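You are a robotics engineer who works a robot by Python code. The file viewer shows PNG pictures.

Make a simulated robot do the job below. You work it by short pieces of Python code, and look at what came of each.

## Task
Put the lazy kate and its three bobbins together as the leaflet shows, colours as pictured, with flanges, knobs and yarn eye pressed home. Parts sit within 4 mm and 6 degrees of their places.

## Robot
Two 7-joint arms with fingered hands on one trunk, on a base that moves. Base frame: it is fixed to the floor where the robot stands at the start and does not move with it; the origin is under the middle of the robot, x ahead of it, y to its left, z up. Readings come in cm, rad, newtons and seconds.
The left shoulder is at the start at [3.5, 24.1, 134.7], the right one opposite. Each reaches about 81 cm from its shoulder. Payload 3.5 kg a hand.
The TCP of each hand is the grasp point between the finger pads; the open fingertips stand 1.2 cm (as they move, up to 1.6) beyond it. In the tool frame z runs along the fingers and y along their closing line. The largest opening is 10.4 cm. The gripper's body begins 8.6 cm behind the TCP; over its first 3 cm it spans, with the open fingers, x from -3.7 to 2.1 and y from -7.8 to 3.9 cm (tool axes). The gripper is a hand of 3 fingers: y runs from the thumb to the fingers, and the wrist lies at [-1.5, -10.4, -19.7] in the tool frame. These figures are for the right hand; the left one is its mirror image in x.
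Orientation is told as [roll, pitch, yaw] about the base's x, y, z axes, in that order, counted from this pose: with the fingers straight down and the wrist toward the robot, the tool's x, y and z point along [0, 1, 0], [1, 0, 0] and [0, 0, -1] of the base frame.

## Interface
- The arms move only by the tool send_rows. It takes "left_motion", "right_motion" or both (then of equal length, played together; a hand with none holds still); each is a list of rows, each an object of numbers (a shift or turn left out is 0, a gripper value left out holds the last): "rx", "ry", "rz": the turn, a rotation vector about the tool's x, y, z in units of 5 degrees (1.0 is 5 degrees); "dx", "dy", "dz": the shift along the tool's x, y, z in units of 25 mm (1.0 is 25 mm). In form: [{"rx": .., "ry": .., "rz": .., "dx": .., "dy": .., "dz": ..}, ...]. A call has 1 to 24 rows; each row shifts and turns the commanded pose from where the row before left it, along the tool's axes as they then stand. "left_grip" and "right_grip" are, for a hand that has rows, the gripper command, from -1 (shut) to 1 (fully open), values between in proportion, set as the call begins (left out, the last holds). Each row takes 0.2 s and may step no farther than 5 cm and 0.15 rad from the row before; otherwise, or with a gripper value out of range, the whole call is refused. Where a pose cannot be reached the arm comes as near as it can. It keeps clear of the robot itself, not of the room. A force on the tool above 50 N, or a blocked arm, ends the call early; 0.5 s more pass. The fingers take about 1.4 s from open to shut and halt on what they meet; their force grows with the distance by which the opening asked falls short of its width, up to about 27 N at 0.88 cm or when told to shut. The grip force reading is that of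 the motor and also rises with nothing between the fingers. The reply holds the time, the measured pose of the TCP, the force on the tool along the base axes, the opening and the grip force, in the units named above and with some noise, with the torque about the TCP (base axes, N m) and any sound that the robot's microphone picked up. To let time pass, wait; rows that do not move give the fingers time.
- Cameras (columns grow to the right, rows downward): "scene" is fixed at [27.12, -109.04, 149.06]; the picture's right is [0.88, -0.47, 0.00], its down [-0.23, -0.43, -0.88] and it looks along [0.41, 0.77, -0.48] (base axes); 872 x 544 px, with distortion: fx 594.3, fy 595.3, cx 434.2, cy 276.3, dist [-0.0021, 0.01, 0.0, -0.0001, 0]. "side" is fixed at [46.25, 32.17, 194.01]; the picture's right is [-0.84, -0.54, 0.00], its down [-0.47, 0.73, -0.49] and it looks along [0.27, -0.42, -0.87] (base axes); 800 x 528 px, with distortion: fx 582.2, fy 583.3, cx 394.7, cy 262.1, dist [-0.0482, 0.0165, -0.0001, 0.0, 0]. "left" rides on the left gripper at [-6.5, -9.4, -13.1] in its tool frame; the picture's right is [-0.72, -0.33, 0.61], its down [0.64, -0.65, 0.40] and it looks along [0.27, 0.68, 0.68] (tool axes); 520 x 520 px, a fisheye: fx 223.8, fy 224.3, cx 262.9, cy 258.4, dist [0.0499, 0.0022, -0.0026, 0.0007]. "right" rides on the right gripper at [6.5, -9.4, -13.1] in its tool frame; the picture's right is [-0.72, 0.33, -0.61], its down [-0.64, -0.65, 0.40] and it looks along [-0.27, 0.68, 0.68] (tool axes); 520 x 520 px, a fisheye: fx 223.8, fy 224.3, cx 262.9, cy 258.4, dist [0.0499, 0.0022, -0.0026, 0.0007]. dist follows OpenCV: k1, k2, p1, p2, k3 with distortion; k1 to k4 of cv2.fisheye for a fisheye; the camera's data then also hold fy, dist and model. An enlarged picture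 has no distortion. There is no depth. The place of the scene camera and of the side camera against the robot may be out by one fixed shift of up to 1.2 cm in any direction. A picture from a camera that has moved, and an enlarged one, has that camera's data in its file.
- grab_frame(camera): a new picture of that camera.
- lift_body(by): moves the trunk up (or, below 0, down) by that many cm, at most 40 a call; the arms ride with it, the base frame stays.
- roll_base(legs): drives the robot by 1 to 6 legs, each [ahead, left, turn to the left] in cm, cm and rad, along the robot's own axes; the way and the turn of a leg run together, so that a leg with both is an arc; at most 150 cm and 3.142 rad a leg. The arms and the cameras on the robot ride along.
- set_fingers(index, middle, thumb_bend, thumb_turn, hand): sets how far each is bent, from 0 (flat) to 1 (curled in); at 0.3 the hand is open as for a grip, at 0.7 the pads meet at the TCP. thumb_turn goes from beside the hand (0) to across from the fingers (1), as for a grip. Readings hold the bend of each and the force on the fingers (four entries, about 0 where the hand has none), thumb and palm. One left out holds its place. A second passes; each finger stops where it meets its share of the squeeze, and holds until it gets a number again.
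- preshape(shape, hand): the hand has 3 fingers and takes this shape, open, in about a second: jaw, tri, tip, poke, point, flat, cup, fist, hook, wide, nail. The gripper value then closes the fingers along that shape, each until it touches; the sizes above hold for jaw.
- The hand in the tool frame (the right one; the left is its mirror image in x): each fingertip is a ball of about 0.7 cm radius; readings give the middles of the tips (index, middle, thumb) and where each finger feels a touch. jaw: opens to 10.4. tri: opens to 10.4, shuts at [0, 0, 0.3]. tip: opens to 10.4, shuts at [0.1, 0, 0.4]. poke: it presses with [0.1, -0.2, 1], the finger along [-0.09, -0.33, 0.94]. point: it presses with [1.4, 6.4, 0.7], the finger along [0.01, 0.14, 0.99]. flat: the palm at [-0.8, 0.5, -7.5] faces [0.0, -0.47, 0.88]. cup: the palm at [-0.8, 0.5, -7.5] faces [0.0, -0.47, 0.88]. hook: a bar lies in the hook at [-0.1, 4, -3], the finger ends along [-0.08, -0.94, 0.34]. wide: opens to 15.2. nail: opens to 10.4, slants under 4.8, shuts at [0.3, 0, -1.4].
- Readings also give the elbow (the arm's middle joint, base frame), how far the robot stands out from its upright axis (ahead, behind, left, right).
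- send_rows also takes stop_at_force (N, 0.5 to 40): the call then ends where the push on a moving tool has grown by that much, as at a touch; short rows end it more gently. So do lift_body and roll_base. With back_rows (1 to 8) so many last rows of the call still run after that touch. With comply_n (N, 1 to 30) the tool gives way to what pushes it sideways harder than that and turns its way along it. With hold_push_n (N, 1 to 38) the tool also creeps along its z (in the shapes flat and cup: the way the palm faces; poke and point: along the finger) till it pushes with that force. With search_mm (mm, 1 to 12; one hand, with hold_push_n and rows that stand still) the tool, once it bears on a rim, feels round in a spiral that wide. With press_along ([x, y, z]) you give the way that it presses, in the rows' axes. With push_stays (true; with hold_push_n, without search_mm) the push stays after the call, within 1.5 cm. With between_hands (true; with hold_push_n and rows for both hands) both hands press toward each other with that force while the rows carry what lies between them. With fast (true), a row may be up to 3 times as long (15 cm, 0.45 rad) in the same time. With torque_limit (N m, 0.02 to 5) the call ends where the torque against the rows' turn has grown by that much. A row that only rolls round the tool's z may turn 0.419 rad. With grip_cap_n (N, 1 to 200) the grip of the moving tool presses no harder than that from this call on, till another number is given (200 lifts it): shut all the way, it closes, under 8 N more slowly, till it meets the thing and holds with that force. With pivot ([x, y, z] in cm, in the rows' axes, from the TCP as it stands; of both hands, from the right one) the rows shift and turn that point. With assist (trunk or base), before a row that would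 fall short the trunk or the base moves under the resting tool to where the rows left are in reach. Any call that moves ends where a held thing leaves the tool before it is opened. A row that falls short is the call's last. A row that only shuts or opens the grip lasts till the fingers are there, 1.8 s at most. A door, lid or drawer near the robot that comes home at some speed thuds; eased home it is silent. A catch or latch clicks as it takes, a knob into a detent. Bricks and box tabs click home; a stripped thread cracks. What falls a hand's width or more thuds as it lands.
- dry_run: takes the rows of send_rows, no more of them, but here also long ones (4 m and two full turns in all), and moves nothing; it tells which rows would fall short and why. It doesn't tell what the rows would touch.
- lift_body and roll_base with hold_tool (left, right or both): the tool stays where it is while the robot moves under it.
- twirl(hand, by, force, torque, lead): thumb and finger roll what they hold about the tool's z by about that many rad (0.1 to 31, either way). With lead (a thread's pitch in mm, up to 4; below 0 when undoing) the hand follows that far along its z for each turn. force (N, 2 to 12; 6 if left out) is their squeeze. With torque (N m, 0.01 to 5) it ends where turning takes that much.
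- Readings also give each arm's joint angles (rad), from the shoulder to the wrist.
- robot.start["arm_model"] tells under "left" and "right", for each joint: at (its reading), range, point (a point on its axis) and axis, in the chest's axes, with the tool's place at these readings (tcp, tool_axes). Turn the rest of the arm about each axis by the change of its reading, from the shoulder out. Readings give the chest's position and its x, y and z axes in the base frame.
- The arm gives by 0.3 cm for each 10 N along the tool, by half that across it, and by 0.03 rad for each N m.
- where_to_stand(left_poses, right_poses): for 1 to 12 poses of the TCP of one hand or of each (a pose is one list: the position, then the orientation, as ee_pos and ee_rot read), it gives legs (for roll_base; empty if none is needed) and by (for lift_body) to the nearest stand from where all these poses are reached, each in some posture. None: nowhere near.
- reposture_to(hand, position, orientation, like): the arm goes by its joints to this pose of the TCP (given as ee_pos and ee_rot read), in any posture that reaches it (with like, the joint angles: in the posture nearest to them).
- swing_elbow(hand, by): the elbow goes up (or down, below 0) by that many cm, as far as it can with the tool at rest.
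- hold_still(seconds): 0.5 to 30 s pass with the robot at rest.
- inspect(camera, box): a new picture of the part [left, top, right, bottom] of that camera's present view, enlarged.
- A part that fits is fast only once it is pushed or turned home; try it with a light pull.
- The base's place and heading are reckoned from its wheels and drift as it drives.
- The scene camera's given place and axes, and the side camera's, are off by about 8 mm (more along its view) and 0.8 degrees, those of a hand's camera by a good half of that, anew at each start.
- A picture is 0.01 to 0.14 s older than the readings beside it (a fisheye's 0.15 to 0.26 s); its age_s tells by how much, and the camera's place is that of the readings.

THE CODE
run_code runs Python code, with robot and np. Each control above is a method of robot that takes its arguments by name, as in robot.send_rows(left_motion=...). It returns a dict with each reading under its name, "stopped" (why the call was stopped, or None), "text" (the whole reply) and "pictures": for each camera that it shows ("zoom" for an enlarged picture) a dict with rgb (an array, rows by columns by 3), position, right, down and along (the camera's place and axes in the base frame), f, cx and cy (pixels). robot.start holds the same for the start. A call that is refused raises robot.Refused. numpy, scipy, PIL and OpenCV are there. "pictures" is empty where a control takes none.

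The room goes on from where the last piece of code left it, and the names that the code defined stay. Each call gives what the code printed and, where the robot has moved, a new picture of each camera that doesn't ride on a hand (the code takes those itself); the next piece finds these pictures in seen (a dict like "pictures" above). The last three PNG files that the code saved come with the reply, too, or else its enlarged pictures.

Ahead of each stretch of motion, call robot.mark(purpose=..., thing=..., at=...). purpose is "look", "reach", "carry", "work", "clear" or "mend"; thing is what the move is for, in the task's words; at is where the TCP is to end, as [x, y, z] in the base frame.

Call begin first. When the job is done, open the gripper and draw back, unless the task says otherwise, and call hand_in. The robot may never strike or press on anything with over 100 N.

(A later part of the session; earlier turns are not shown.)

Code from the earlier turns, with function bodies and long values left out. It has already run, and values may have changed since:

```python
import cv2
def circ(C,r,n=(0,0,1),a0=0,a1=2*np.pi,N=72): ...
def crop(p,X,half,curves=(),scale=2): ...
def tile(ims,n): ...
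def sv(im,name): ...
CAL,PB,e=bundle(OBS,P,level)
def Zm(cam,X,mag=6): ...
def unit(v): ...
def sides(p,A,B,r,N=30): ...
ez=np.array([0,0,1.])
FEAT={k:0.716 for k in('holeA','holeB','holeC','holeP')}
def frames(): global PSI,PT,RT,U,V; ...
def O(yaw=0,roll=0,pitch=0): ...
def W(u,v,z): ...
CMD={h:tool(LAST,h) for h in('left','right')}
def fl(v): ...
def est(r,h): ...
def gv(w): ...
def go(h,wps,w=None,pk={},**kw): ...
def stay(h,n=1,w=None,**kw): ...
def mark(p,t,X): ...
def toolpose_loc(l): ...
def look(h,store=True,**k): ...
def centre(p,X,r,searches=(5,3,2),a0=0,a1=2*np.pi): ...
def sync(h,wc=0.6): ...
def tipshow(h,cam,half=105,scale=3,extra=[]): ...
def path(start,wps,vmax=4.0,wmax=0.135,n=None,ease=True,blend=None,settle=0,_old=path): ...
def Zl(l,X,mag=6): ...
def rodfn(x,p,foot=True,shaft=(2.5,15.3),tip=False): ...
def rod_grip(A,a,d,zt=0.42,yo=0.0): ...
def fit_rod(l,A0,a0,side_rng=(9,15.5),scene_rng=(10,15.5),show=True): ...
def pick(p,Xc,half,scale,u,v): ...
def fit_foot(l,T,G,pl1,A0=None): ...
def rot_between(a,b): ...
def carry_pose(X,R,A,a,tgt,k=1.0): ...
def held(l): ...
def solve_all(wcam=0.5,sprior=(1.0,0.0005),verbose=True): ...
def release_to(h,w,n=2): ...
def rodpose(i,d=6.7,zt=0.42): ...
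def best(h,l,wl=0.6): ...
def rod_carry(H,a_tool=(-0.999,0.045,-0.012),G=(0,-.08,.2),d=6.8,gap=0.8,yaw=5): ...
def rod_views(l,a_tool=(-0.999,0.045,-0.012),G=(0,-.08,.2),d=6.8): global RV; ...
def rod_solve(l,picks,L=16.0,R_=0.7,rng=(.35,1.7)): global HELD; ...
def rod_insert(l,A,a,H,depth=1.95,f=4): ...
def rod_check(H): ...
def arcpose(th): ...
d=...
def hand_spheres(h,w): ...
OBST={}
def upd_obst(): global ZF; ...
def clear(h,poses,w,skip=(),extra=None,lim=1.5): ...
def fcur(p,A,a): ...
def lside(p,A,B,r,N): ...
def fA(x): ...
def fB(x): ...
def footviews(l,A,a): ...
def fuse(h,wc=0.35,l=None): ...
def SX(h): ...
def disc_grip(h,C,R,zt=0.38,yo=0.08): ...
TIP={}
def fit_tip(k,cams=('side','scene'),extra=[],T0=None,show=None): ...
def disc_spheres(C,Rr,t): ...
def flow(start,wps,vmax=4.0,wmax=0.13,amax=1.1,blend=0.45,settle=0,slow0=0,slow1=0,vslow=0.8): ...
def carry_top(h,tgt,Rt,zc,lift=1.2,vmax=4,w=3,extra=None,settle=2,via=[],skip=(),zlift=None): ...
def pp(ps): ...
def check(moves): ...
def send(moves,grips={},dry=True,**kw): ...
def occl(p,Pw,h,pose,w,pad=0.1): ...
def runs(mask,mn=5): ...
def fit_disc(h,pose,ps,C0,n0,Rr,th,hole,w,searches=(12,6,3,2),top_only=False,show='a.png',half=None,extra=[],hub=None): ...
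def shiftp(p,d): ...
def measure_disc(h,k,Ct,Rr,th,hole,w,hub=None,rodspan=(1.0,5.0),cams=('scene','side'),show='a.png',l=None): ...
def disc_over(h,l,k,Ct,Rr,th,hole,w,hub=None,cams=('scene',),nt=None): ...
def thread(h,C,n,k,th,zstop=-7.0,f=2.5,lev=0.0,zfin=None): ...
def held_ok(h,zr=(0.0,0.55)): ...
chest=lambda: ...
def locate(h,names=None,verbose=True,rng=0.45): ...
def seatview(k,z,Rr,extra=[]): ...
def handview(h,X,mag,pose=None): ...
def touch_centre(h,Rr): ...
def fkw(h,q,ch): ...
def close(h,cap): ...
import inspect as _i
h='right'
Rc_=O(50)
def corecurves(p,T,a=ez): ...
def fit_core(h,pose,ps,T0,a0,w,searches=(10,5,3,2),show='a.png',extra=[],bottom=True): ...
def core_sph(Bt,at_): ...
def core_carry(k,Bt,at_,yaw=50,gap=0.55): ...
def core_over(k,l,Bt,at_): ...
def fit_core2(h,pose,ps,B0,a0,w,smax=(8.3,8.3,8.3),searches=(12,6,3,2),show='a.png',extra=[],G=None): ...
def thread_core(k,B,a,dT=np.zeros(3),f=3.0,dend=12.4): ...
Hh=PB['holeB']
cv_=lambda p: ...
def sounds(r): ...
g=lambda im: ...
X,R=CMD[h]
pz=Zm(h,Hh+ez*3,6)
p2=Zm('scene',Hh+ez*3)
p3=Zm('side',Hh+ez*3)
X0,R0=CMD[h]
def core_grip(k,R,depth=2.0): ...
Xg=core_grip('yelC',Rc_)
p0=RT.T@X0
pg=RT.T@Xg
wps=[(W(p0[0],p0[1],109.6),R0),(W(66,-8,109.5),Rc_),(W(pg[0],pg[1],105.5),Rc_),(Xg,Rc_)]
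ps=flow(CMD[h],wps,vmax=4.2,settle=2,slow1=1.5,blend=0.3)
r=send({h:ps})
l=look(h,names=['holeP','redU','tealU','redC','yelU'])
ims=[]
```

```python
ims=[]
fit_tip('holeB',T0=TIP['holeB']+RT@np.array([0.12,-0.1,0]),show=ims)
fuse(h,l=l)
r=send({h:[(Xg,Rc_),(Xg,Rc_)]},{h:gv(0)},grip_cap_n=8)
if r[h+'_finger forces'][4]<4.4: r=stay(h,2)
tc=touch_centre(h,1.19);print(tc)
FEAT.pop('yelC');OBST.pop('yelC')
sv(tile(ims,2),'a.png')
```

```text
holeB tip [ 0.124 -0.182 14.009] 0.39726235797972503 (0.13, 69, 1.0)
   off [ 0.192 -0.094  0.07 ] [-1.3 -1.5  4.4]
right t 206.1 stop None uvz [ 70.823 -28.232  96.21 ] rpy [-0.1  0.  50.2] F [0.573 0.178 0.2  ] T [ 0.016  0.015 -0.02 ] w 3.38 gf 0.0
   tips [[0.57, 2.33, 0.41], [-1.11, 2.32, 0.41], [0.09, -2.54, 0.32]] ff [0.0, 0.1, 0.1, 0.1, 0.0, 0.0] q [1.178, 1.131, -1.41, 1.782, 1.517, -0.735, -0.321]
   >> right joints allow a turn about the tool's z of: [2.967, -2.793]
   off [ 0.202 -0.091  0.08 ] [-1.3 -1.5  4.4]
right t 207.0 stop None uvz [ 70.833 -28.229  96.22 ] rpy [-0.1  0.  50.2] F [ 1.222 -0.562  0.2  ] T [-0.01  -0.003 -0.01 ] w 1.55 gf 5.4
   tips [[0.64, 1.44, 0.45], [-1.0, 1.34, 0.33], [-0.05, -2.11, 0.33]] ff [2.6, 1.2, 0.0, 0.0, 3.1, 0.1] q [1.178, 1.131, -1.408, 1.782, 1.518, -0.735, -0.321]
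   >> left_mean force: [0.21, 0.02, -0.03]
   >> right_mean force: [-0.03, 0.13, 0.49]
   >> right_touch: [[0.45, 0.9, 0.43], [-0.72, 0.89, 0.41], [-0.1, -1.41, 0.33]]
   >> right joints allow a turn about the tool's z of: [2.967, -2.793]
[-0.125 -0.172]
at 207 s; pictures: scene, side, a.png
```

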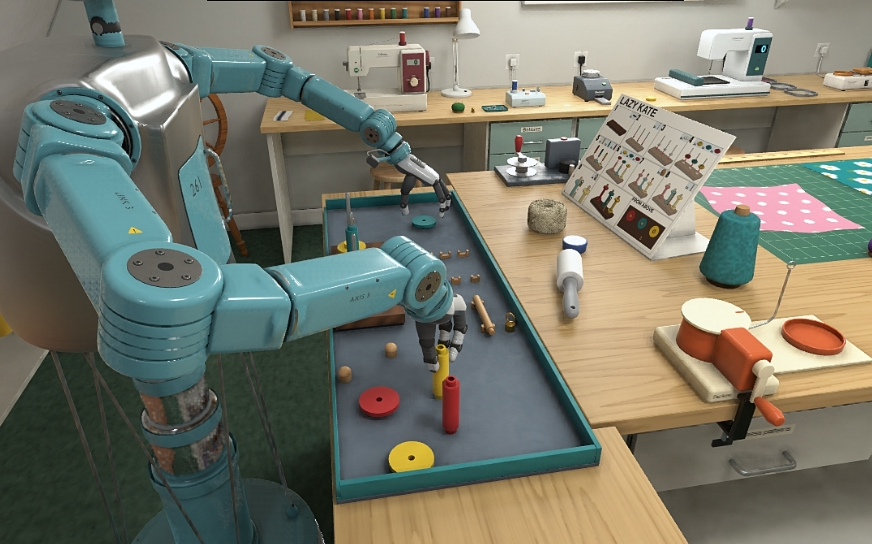

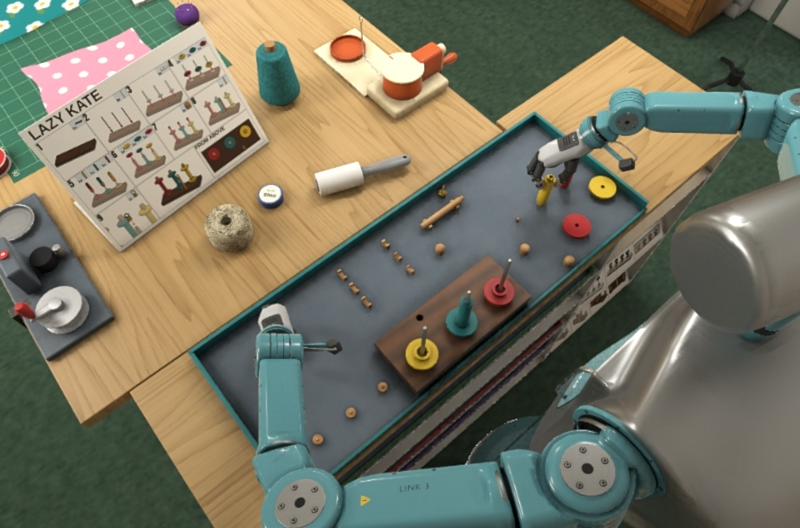

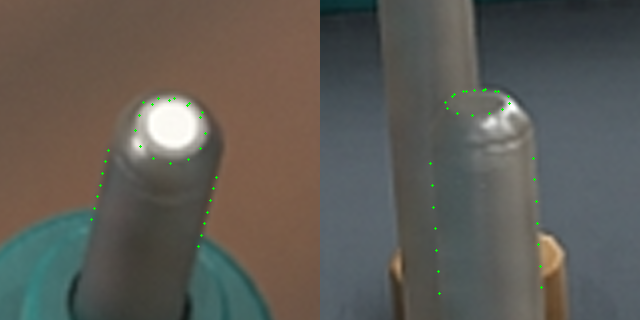

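```python
fuse(h)
X0,R0=CMD[h]
Bt=np.array([tc[0],tc[1]+0.05,(X0-PB['yelC'])[2]+9.4]);at_=np.array([0,0,-1.]);print(Bt)
Xh,Rt,p0,ph=core_carry('holeA',Bt,at_)
wps=[(W(p0[0],p0[1],p0[2]+7),R0),(W(67,-8,ph[2]+1.2),Rt),(W(ph[0]+.3,ph[1]-.3,ph[2]+1.4),Rt),(Xh,Rt)]
ps=flow(CMD[h],wps,vmax=4.2,settle=2,slow0=1.5,slow1=0.8)
print(len(ps),ph);clear(h,ps,2.0,extra=core_sph(Bt,at_))
mark('carry','yellow core',Xh)
r=send({h:ps}); print(r['stopped'])
def core_over(k,l,Bt,sm_scene=1.6):
    pose=toolpose_loc(l) if l is not None else fuse(h);CMD[h]=pose;X,R=pose
    tc=touch_centre(h,1.19);G=X+R@np.array([tc[0],tc[1],0.35])
    B0=X+R@Bt;a0=unit(G-B0);T=TIP[k];ar=unit(T-PB[k])
    ps_=[Zl(l,B0+a0*2,6) if l is not None else Zm(h,B0+a0*2,6),Zm('scene',B0+a0*1,6),Zm('side',B0+a0*2,6)]
    B,a=fit_core2(h,pose,ps_,B0,a0,2.0,smax=(7,sm_scene,7),G=G,searches=(22,12,6,3,2),extra=[circ(T,.25,N=10)]+sides(ps_[0],T-ar*7,T-ar*.3,.395,24))
    print('bottom-tip',RT.T@(B-T));return B,a
l=look(h)
B,a=core_over('holeA',l,Bt)
```

```text
[-0.125 -0.122  7.432]
22 [ 59.833  16.685 113.611]
clearance right {'rodA': (0.49, 19, [-0.1, -0.1, 6.2]), 'floor': (0.24, 0, [-0.1, -0.1, 6.2])}
   off [0.154 0.118 0.009] [ 7.2 -0.8  2.4]
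right t 211.6 stop None uvz [ 59.987  16.804 113.62 ] rpy [ 0.2 -0.3 50.1] F [-0.138 -0.567 -0.1  ] T [ 0.007  0.013 -0.04 ] w 1.64 gf 8.1
   tips [[0.64, 1.44, 0.45], [-1.0, 1.34, 0.33], [0.01, -1.83, 0.34]] ff [5.1, 2.5, 0.1, 0.0, 6.6, 0.0] q [1.784, -0.086, -1.548, 1.707, 1.168, -1.183, 1.028]
   >> left_mean force: [-0.17, -0.13, 0.28]
   >> right_mean force: [0.25, 0.11, -0.57]
   >> right_touch: [[0.36, 0.91, 0.42], [-0.74, 1.0, 0.47], [-0.11, -1.25, 0.35]]
   >> right joints allow a turn about the tool's z of: [0.873, -1.571]
None
right located ['holeP', 'tealU'] [0. 0.] shift [-0.04  -0.011  0.141] rot [ 0.001  0.    -0.   ]
 cam-based TCP [ 59.998  16.914 113.631]  minus reading [0.011 0.111 0.011] [-3.4 -0.9 -1.9]  minus given [-0.031 -0.012  0.147] [ 0.4 -0.5  0.6]  minus CMD [0.165 0.229 0.02 ] [ 3.8 -1.7  0.5]
core bottom [ 59.879  16.691 106.34 ] axis [0.035 0.014 0.999] (0.25, 166, 0.83) in tool [-0.061 -0.277  7.29 ] [-0.016  0.038 -0.999]
bottom-tip [0.029 0.179 0.711]
at 212 s; pictures: scene, side, a.png
```

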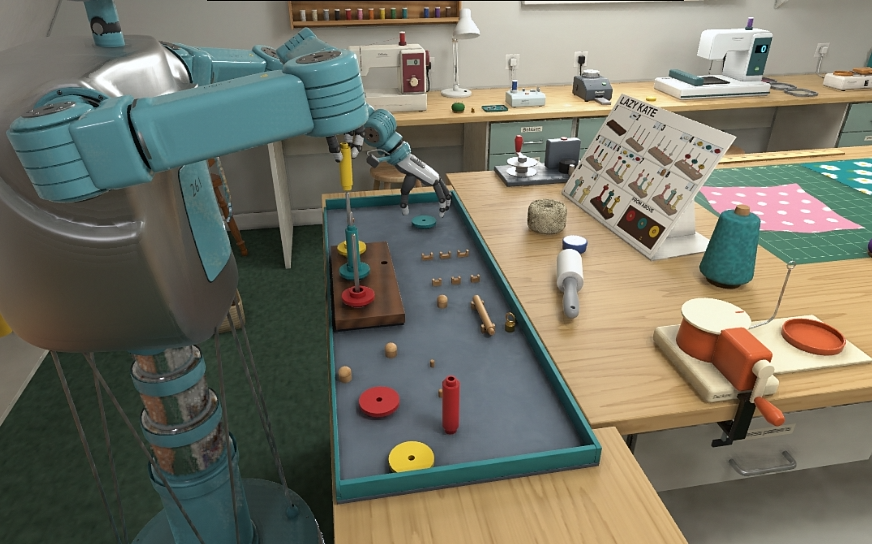

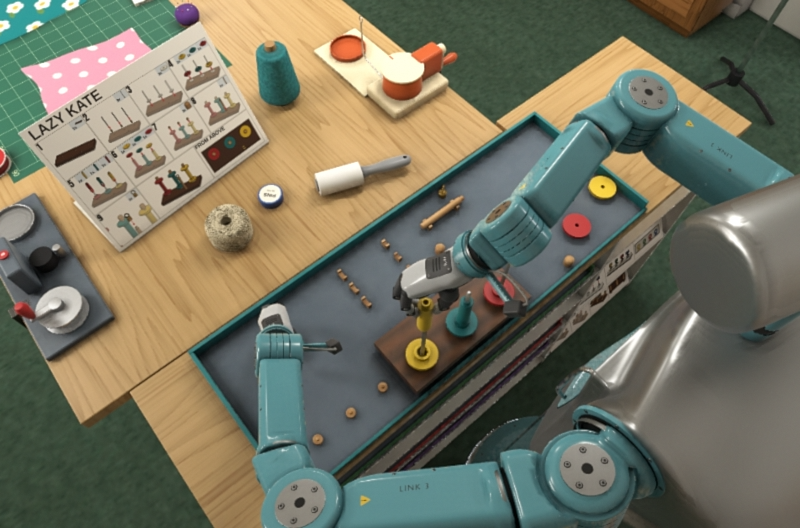

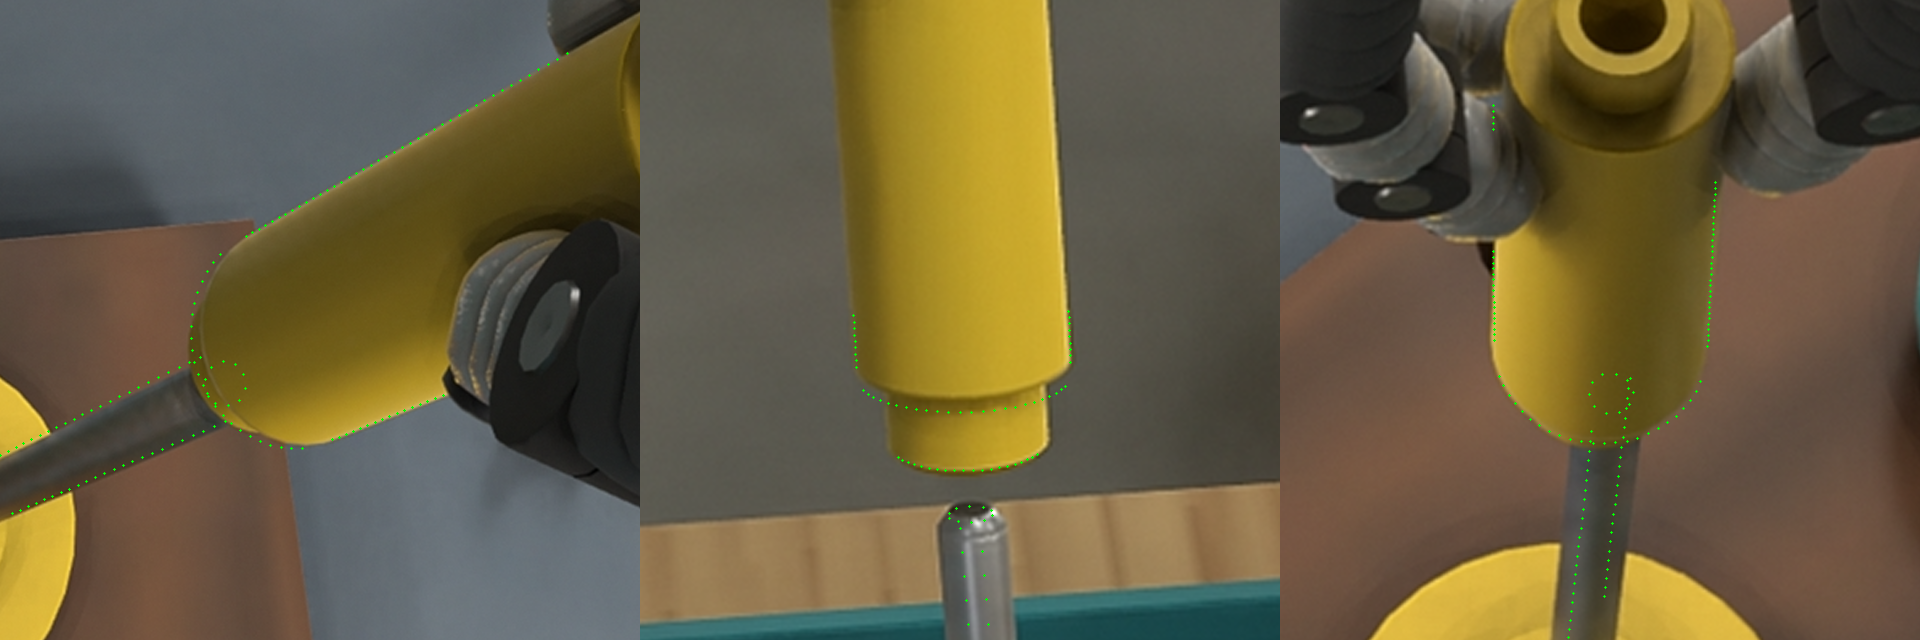

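```python
src=_i.getsource(fit_core2).replace("B+a*1.0,B+a*sm","B+a*1.15,B+a*sm").replace("B+a*.86,1.19","B+a*1.02,1.19").replace("B+a*.05,.85","B+a*.03,.87")
exec(src)
B,a=core_over('holeA',l,CMD[h][1].T@(B-CMD[h][0]),sm_scene=5)
d=RT.T@(B-TIP['holeA'])
assert abs(d[0]-0.03)<0.12 and abs(d[1]-0.18)<0.15
r,off=thread_core('holeA',B,a,f=4,dend=12.6)
print(sounds(r))
Hh=PB['holeA']
pz=Zm(h,Hh+ez*3,6);p2=Zm('scene',Hh+ez*3);p3=Zm('side',Hh+ez*3)
sv(tile([cv2.resize(crop(p,Hh+ez*2.9,130,cv_(p),2.5),(640,640)) for p in(pz,p2,p3)],3),'b.png')
```

```text
Traceback (most recent call last):
  File "code112", line 3, in <module>
    B,a=core_over('holeA',l,CMD[h][1].T@(B-CMD[h][0]),sm_scene=5)
        ~~~~~~~~~^^^^^^^^^^^^^^^^^^^^^^^^^^^^^^^^^^^^^^^^^^^^^^^^
  File "code111", line 15, in core_over
    B,a=fit_core2(h,pose,ps_,B0,a0,2.0,smax=(7,sm_scene,7),G=G,searches=(22,12,6,3,2),extra=[circ(T,.25,N=10)]+sides(ps_[0],T-ar*7,T-ar*.3,.395,24))
        ~~~~~~~~~^^^^^^^^^^^^^^^^^^^^^^^^^^^^^^^^^^^^^^^^^^^^^^^^^^^^^^^^^^^^^^^^^^^^^^^^^^^^^^^^^^^^^^^^^^^^^^^^^^^^^^^^^^^^^^^^^^^^^^^^^^^^^^^^^^^
  File "code8", line 47, in fitmodel
    sol=least_squares(res,x,loss='cauchy',f_scale=0.5);x=sol.x
  File "code8", line 44, in res
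    for c,(q,n,w) in zip(fn(x),t): R.append(((proj(p,c)-q)*n).sum(1)*w)
                         ~~^^^
IndexError: list index out of range
at 212 s; pictures: 969_zoom.png, 970_zoom.png, 971_zoom.png
```

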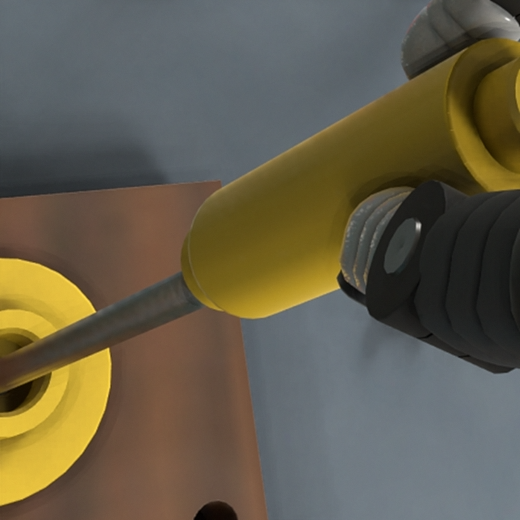

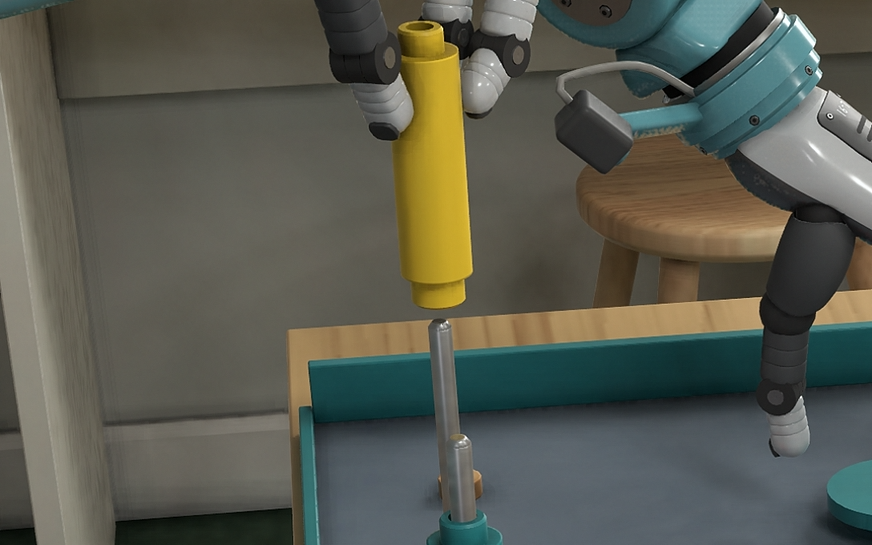

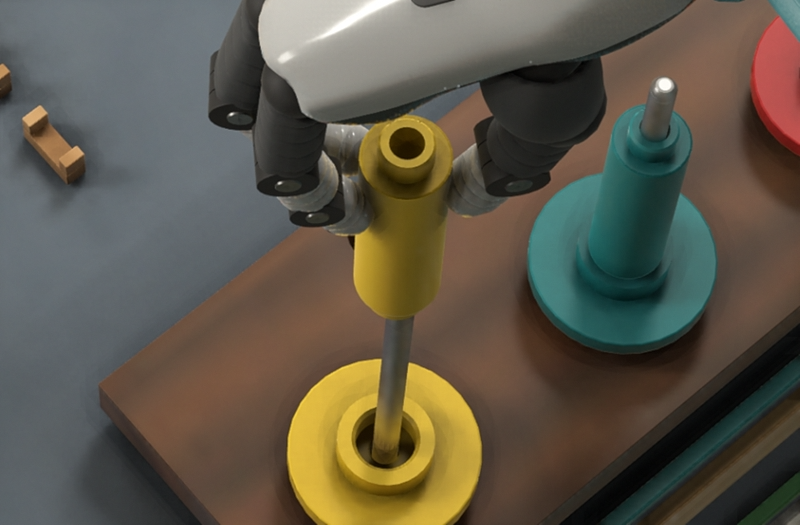

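```python
src=src.replace("el=unit(p['position']-B)@a\n","el=unit(p['position']-B0)@ez\n").replace("if el<0.7","if el<0.55")
exec(src)
B,a=core_over('holeA',l,CMD[h][1].T@(B-CMD[h][0]),sm_scene=5)
```

```text
core bottom [ 59.92   16.709 106.373] axis [0.007 0.003 1.   ] (0.18, 223, 0.85) in tool [-0.08  -0.237  7.257] [-0.002  0.011 -1.   ]
bottom-tip [0.07  0.197 0.744]
at 212 s; pictures: a.png
```

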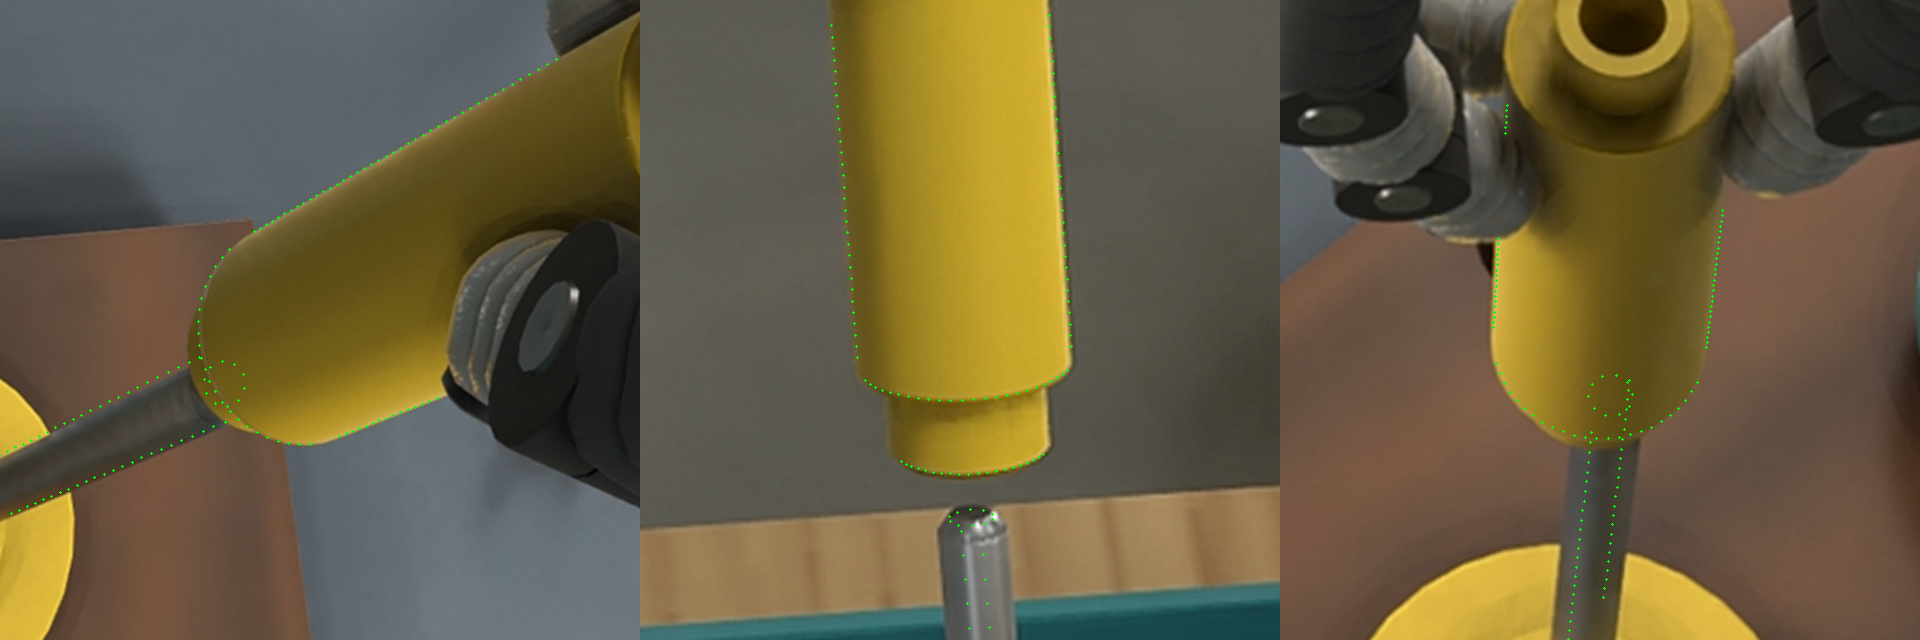

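```python
r,off=thread_core('holeA',B,a,f=4,dend=12.6)
print(sounds(r))
Hh=PB['holeA']
pz=Zm(h,Hh+ez*3,6);p2=Zm('scene',Hh+ez*3);p3=Zm('side',Hh+ez*3)
sv(tile([cv2.resize(crop(p,Hh+ez*2.9,130,cv_(p),2.5),(640,640)) for p in(pz,p2,p3)],3),'a.png')
```

```text
31
right t 218.4 stop stopped in row 24 (right hand): the force on the tool changed by as much as was asked; the commanded pose now lies on the row's line, as far along as the tool got uvz [ 59.817  16.51  100.94 ] rpy [ 0.2 -0.3 50.1] F [-0.107  1.014  1.9  ] T [-0.009  0.029  0.01 ] w 1.51 gf 7.9
   tips [[0.58, 1.26, 0.36], [-1.0, 1.34, 0.33], [0.01, -1.83, 0.34]] ff [5.5, 2.7, 0.0, 0.0, 6.9, 0.0] q [1.384, -0.073, -1.621, 1.695, 0.778, -1.183, 1.004]
   >> right_touch: [[0.32, 0.92, 0.46], [-0.68, 0.86, 0.4], [-0.05, -1.17, 0.38]]
   >> right joints allow a turn about the tool's z of: [1.047, -1.745]
   >> stopped in row 24 (right hand): the force on the tool changed by as much as was asked; the commanded pose now lies on the row's line, as far along as the tool got
bottom above board 1.9934665178563904
[]
at 218 s; pictures: scene, side, a.png
```

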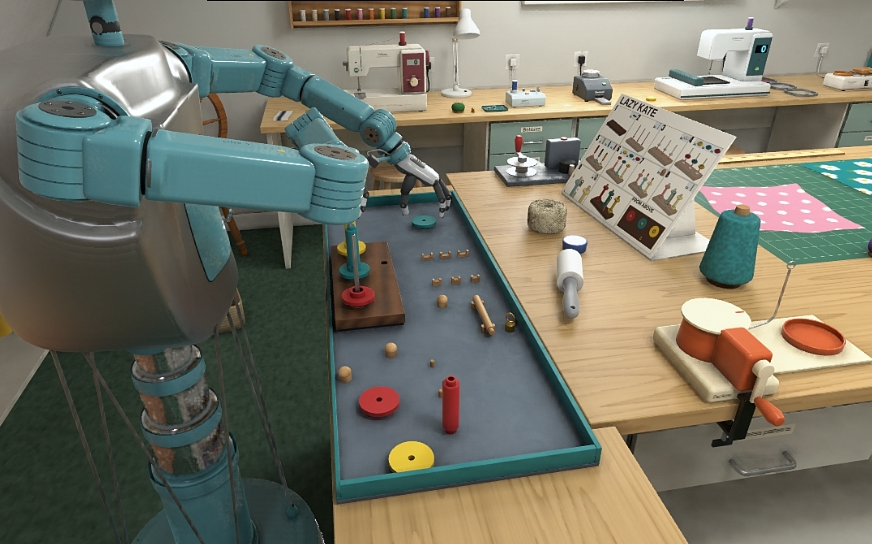

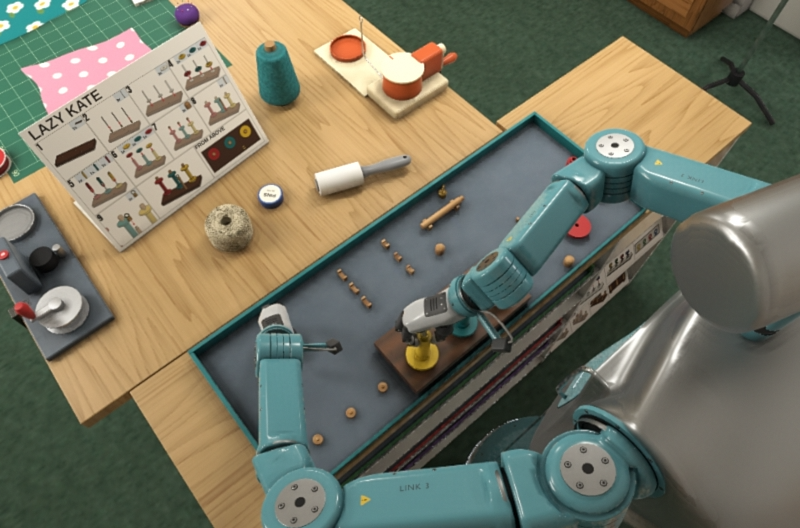

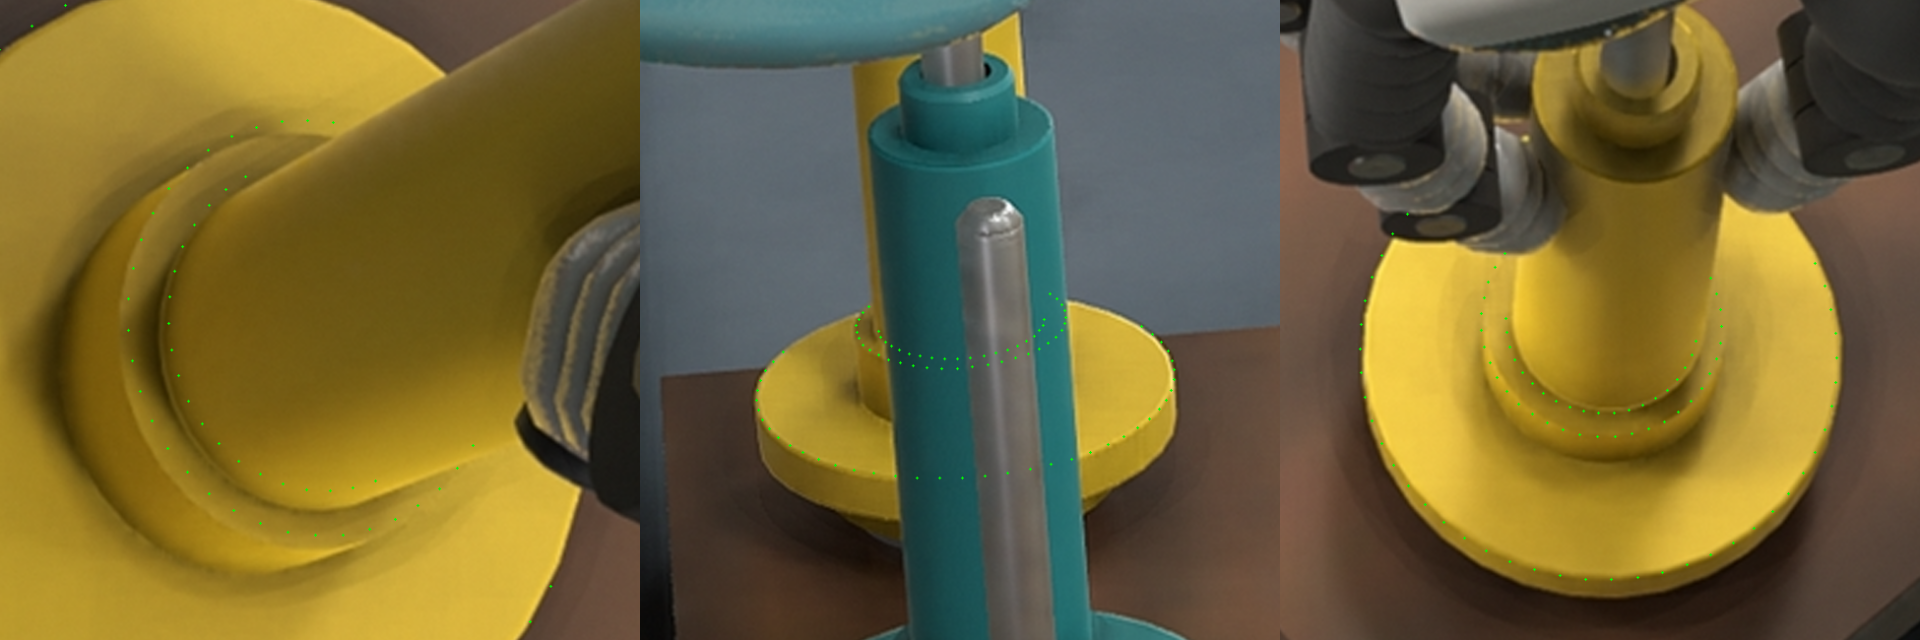

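```python
X0,R0=CMD[h]
mark('clear','yellow core',X0)
r=stay(h,1,w=5.2)
fuse(h)
X0,R0=CMD[h]
OBST['coA']=('holeA',1.2,0,11.4)
Xg=core_grip('redC',Rc_)
p0=RT.T@X0;pg=RT.T@Xg
wps=[(W(p0[0],p0[1],109.8),R0),(W(66,-6,110),Rc_),(W(pg[0],pg[1],105.5),Rc_),(Xg,Rc_)]
ps=flow(CMD[h],wps,vmax=4.7,amax=1.25,settle=2,slow1=1.2,blend=0.3)
print(len(ps))
clear(h,ps,5.2)
mark('reach','red core',Xg)
r=send({h:ps}); print(r['stopped'])
l=look(h,names=['holeP','redU','tealU','yelU'])
```

```text
off [ 0.048  0.046 -0.03 ] [0. 0. 0.]
right t 220.0 stop None uvz [ 59.865  16.556 100.91 ] rpy [ 0.2 -0.3 50.1] F [ 0.108  0.662 -0.2  ] T [ 0.018 -0.026  0.05 ] w 5.02 gf 0.1
   tips [[0.6, 3.29, 0.43], [-1.13, 3.28, 0.4], [-0.09, -3.41, 0.22]] ff [0.1, 0.0, 0.1, 0.0, 0.1, 0.0] q [1.384, -0.07, -1.621, 1.698, 0.778, -1.185, 1.005]
   >> left_mean force: [0.03, 0.01, -0.02]
   >> right_mean force: [0.11, -0.09, 0.69]
   >> right joints allow a turn about the tool's z of: [1.047, -1.745]
25
clearance right {'redC': (1.3, 20, [0.0, -3.4, 0.2]), 'coA': (1.39, 1, [0.0, -3.4, 0.2])}
   off [-0.256 -0.101  0.017] [-1.7 -5.1 -6.7]
right t 225.5 stop None uvz [ 70.377 -35.744  96.15 ] rpy [-0.3 -0.1 49.6] F [-0.728 -0.017  0.7  ] T [ 0.026  0.018 -0.01 ] w 5.01 gf 0.1
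   tips [[0.6, 3.29, 0.43], [-1.13, 3.28, 0.4], [-0.06, -3.3, 0.35]] ff [0.0, 0.0, 0.0, 0.0, 0.0, 0.1] q [1.171, 1.243, -1.424, 1.656, 1.789, -0.726, -0.667]
   >> left_mean force: [-0.23, -0.08, -0.1]
   >> right_mean force: [0.29, 0.4, 0.08]
   >> right joints allow a turn about the tool's z of: [3.142, -2.443]
None
right located ['redU', 'tealU', 'yelU'] [0.001 0.    0.   ] shift [-0.096  0.091  0.044] rot [-0.001  0.     0.001]
 cam-based TCP [ 70.24  -35.644  96.128]  minus reading [-0.138  0.1   -0.022] [ 1.6  0.2 -1.4]  minus given [-0.121  0.045  0.039] [-0.   0.4 -1.3]  minus CMD [-0.394 -0.001 -0.005] [-0.1 -4.9 -8. ]
at 226 s; pictures: scene, side, 989_zoom.png, 990_zoom.png, 991_zoom.png
```

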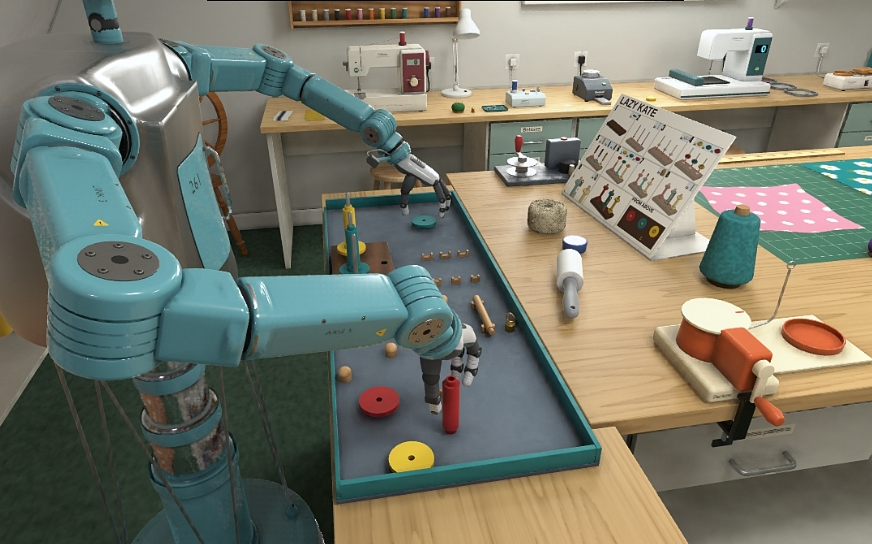

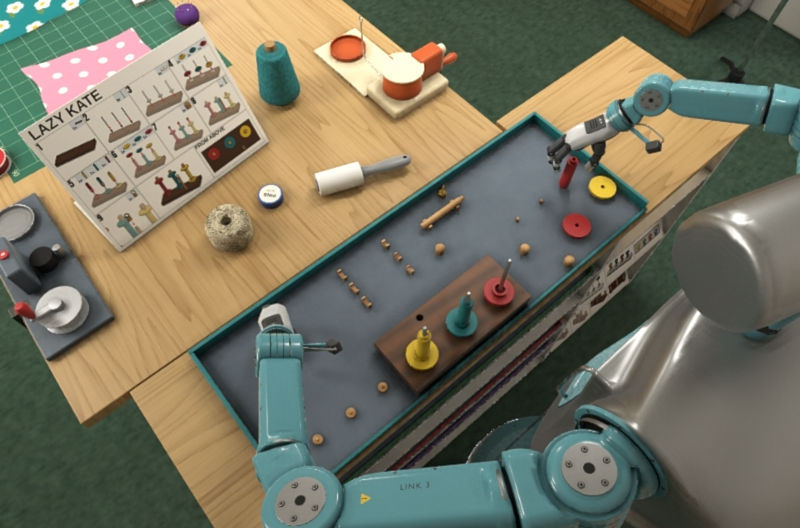

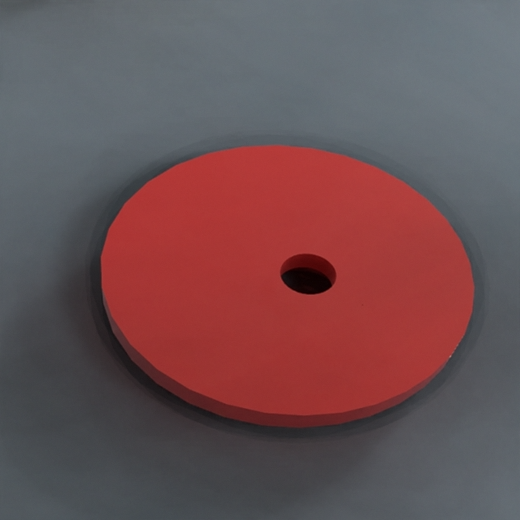

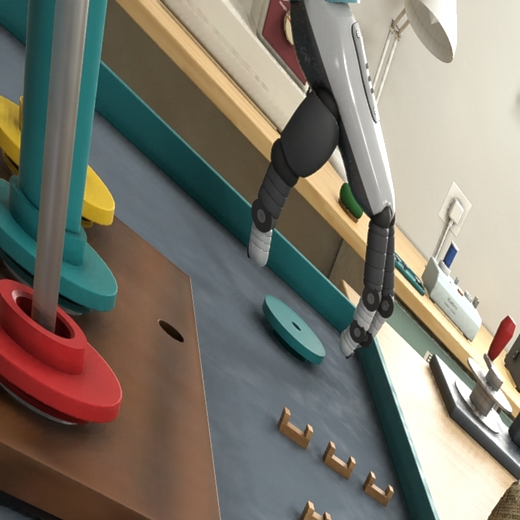

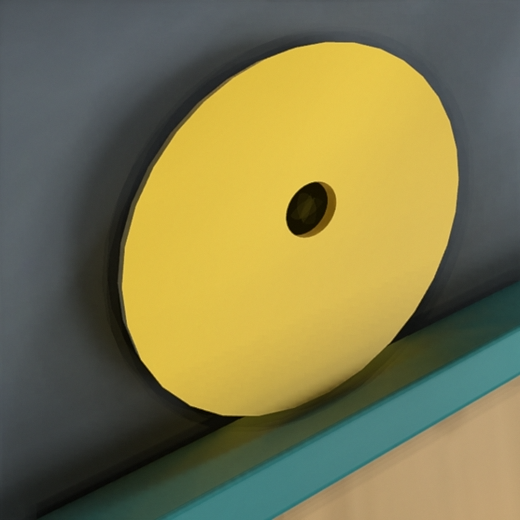

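```python
fuse(h,l=l)
r=send({h:[(Xg,Rc_),(Xg,Rc_)]},{h:gv(0)},grip_cap_n=8)
if r[h+'_finger forces'][4]<2.5: r=stay(h,2)
held_ok(h)
tc=touch_centre(h,1.19);print(tc)
assert abs(tc[0]+0.12)<0.3
FEAT.pop('redC');OBST.pop('redC')
fuse(h)
X0,R0=CMD[h]
Bt=np.array([tc[0],tc[1]+0.0,(X0-PB['redC'])[2]+9.3]);at_=np.array([0,0,-1.]);print(Bt)
Xh,Rt,p0,ph=core_carry('holeC',Bt,at_,yaw=58)
wps=[(W(p0[0],p0[1],p0[2]+7),R0),(W(66,-17,ph[2]+1.2),O(55)),(W(ph[0]+.3,ph[1]-.4,ph[2]+1.4),Rt),(Xh,Rt)]
ps=flow(CMD[h],wps,vmax=4.2,settle=2,slow0=1.5,slow1=0.8)
print(len(ps),ph);clear(h,ps,2.0,extra=core_sph(Bt,at_))
mark('carry','red core',Xh)
r=send({h:ps}); print(r['stopped'])
l=look(h)
B,a=core_over('holeC',l,Bt)
```

```text
off [ 0.16  -0.16  -0.053] [4.1 1.8 0.4]
right t 226.4 stop None uvz [ 70.794 -35.803  96.08 ] rpy [ 0.2 -0.1 50. ] F [-0.322 -0.31   0.3  ] T [-0.025  0.013 -0.02 ] w 2.92 gf 0.0
   tips [[0.59, 2.12, 0.36], [-1.08, 2.33, 0.41], [0.05, -2.41, 0.3]] ff [0.1, 0.0, 0.0, 0.0, 0.0, 0.0] q [1.173, 1.225, -1.417, 1.625, 1.81, -0.749, -0.691]
   >> right joints allow a turn about the tool's z of: [3.316, -2.443]
   off [ 0.17  -0.157 -0.053] [4.1 1.8 0.4]
right t 227.3 stop None uvz [ 70.803 -35.8    96.08 ] rpy [ 0.2 -0.1 50. ] F [0.513 0.369 0.4  ] T [ 0.022 -0.004  0.   ] w 1.51 gf 5.7
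   tips [[0.62, 1.57, 0.53], [-1.17, 1.32, 0.41], [0.01, -1.91, 0.35]] ff [2.1, 1.0, 0.0, 0.0, 2.6, 0.1] q [1.173, 1.225, -1.417, 1.625, 1.81, -0.749, -0.691]
   >> left_mean force: [-0.1, 0.08, 0.32]
   >> right_mean force: [-0.01, -0.22, 0.18]
   >> right_touch: [[0.46, 0.95, 0.37], [-0.63, 0.84, 0.41], [-0.1, -1.31, 0.32]]
   >> right joints allow a turn about the tool's z of: [3.316, -2.443]
[ 0.029 -0.144]
[ 0.029 -0.144  7.266]
20 [ 59.967  -3.302 113.457]
clearance right {'rodC': (0.53, 17, [0.0, -0.1, 6.1]), 'floor': (0.31, 0, [0.0, -0.1, 6.1])}
   off [-0.078 -0.087 -0.087] [-0.8  0.5  1.7]
right t 231.4 stop None uvz [ 59.889  -3.39  113.37 ] rpy [ 0.   0.1 58.1] F [0.174 0.787 0.7  ] T [ 0.038  0.012 -0.04 ] w 1.33 gf 5.7
   tips [[0.58, 1.41, 0.48], [-1.25, 1.25, 0.45], [0.07, -1.78, 0.22]] ff [4.5, 2.2, 0.0, 0.0, 5.9, 0.1] q [1.634, 0.623, -1.407, 2.244, 1.283, -1.173, 0.661]
   >> left_mean force: [-0.16, -0.09, -0.21]
   >> right_mean force: [-0.01, 0.08, -0.45]
   >> right_touch: [[0.47, 0.99, 0.36], [-0.74, 0.9, 0.39], [-0.06, -1.2, 0.32]]
   >> right joints allow a turn about the tool's z of: [2.967, -3.491]
None
right located ['holeP', 'redU', 'tealU'] [0.003 0.001 0.002] shift [-0.044  0.014  0.018] rot [-0.001  0.001 -0.   ]
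 cam-based TCP [ 59.778  -3.307 113.459]  minus reading [-0.111  0.082  0.089] [-0.6 -2.3 -0.4]  minus given [-0.029 -0.014  0.026] [-0.4 -1.  -0.9]  minus CMD [-0.19  -0.005  0.002] [-1.5 -1.7  1.3]
core bottom [ 59.828  -3.396 106.142] axis [ 0.003 -0.     1.   ] (0.25, 214, 0.92) in tool [-0.073 -0.046  7.318] [-0.005  0.001 -1.   ]
bottom-tip [-0.039  0.013  0.501]
at 231 s; pictures: scene, side, a.png
```

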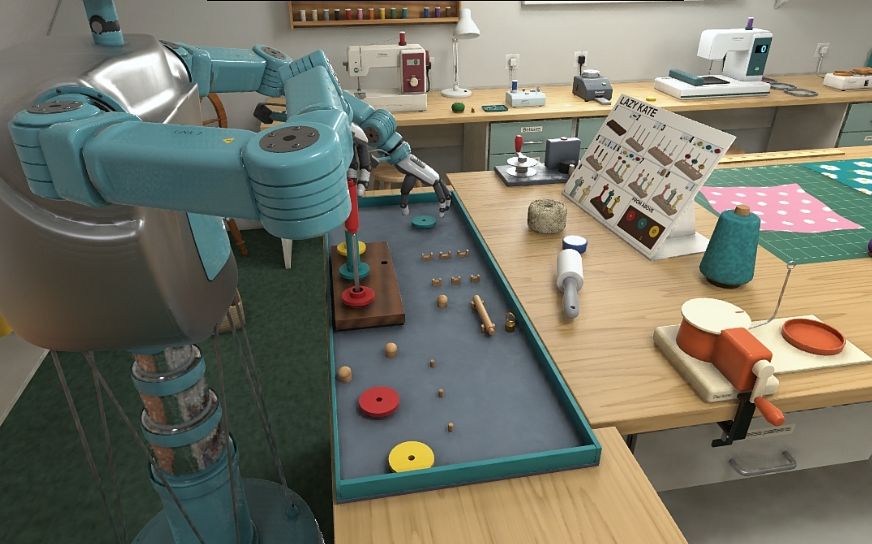

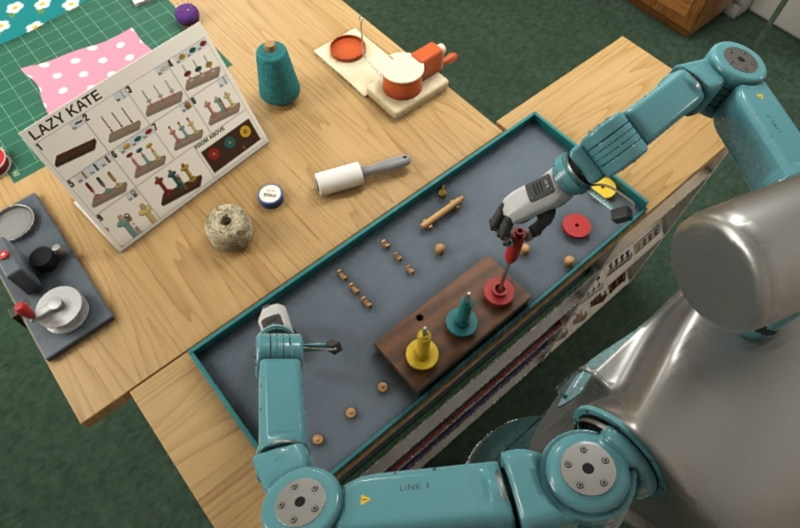

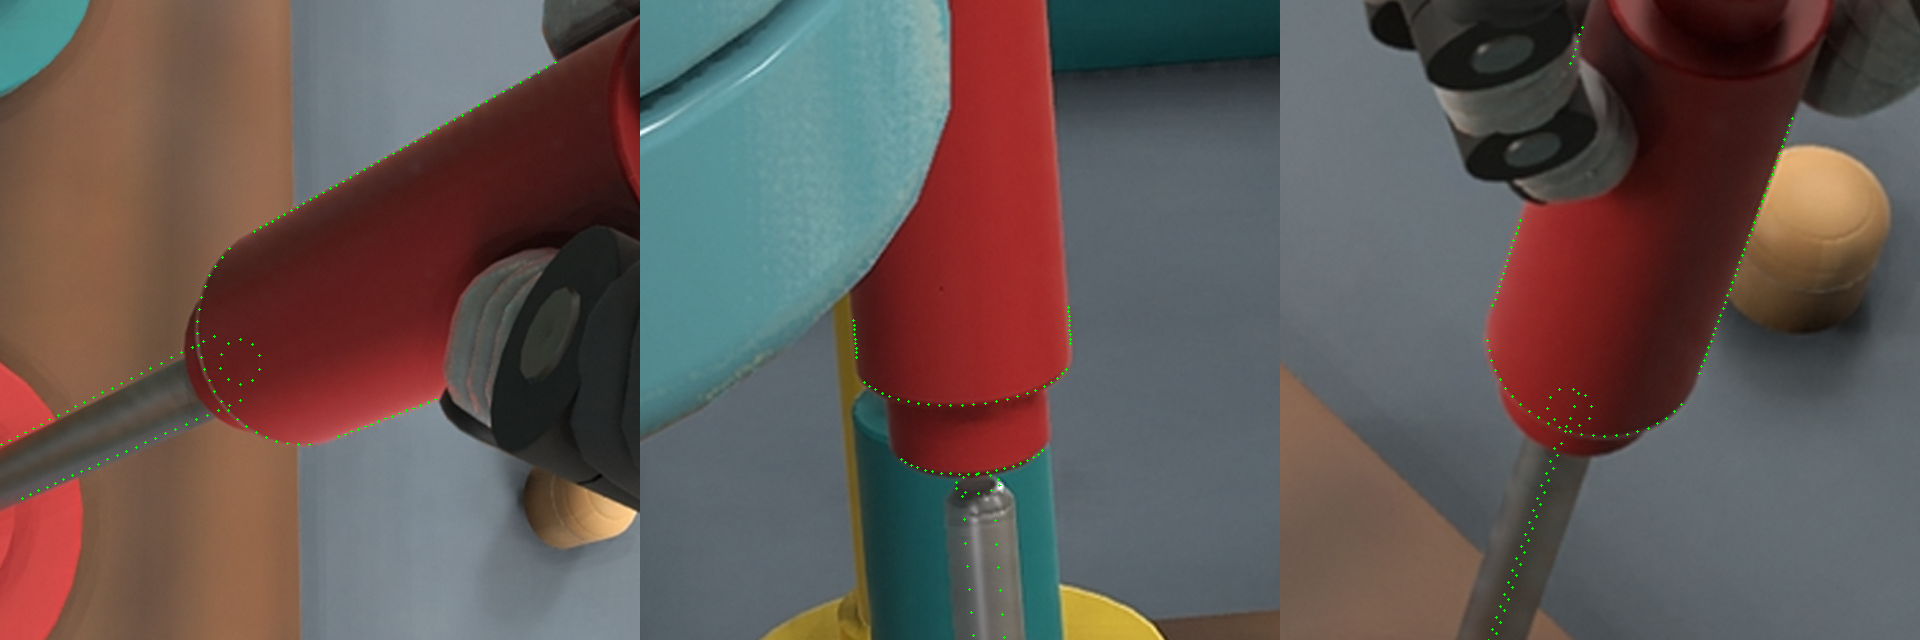

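```python
r,off=thread_core('holeC',B,a,f=4,dend=12.6)
print(sounds(r))
Hh=PB['holeC']
pz=Zm(h,Hh+ez*3,6);p2=Zm('scene',Hh+ez*3);p3=Zm('side',Hh+ez*3)
sv(tile([cv2.resize(crop(p,Hh+ez*2.9,130,cv_(p),2.5),(640,640)) for p in(pz,p2,p3)],3),'a.png')
```

```text
31
right t 238.3 stop stopped in row 24 (right hand): the force on the tool changed by as much as was asked; the commanded pose now lies on the row's line, as far along as the tool got uvz [ 59.978  -3.372 100.67 ] rpy [-0.7  0.2 58.1] F [-0.316  0.006  0.9  ] T [-0.004 -0.022  0.02 ] w 1.53 gf 7.1
   tips [[0.74, 1.33, 0.39], [-1.15, 1.25, 0.21], [0.07, -1.78, 0.22]] ff [5.1, 3.1, 0.0, 0.1, 7.3, 0.0] q [1.384, 0.621, -1.613, 2.208, 0.888, -1.025, 0.693]
   >> right_touch: [[0.54, 0.98, 0.46], [-0.73, 0.92, 0.28], [-0.18, -1.16, 0.25]]
   >> right joints allow a turn about the tool's z of: [2.094, -3.491]
   >> stopped in row 24 (right hand): the force on the tool changed by as much as was asked; the commanded pose now lies on the row's line, as far along as the tool got
bottom above board 1.6934844753797194
[]
at 238 s; pictures: scene, side, a.png
```

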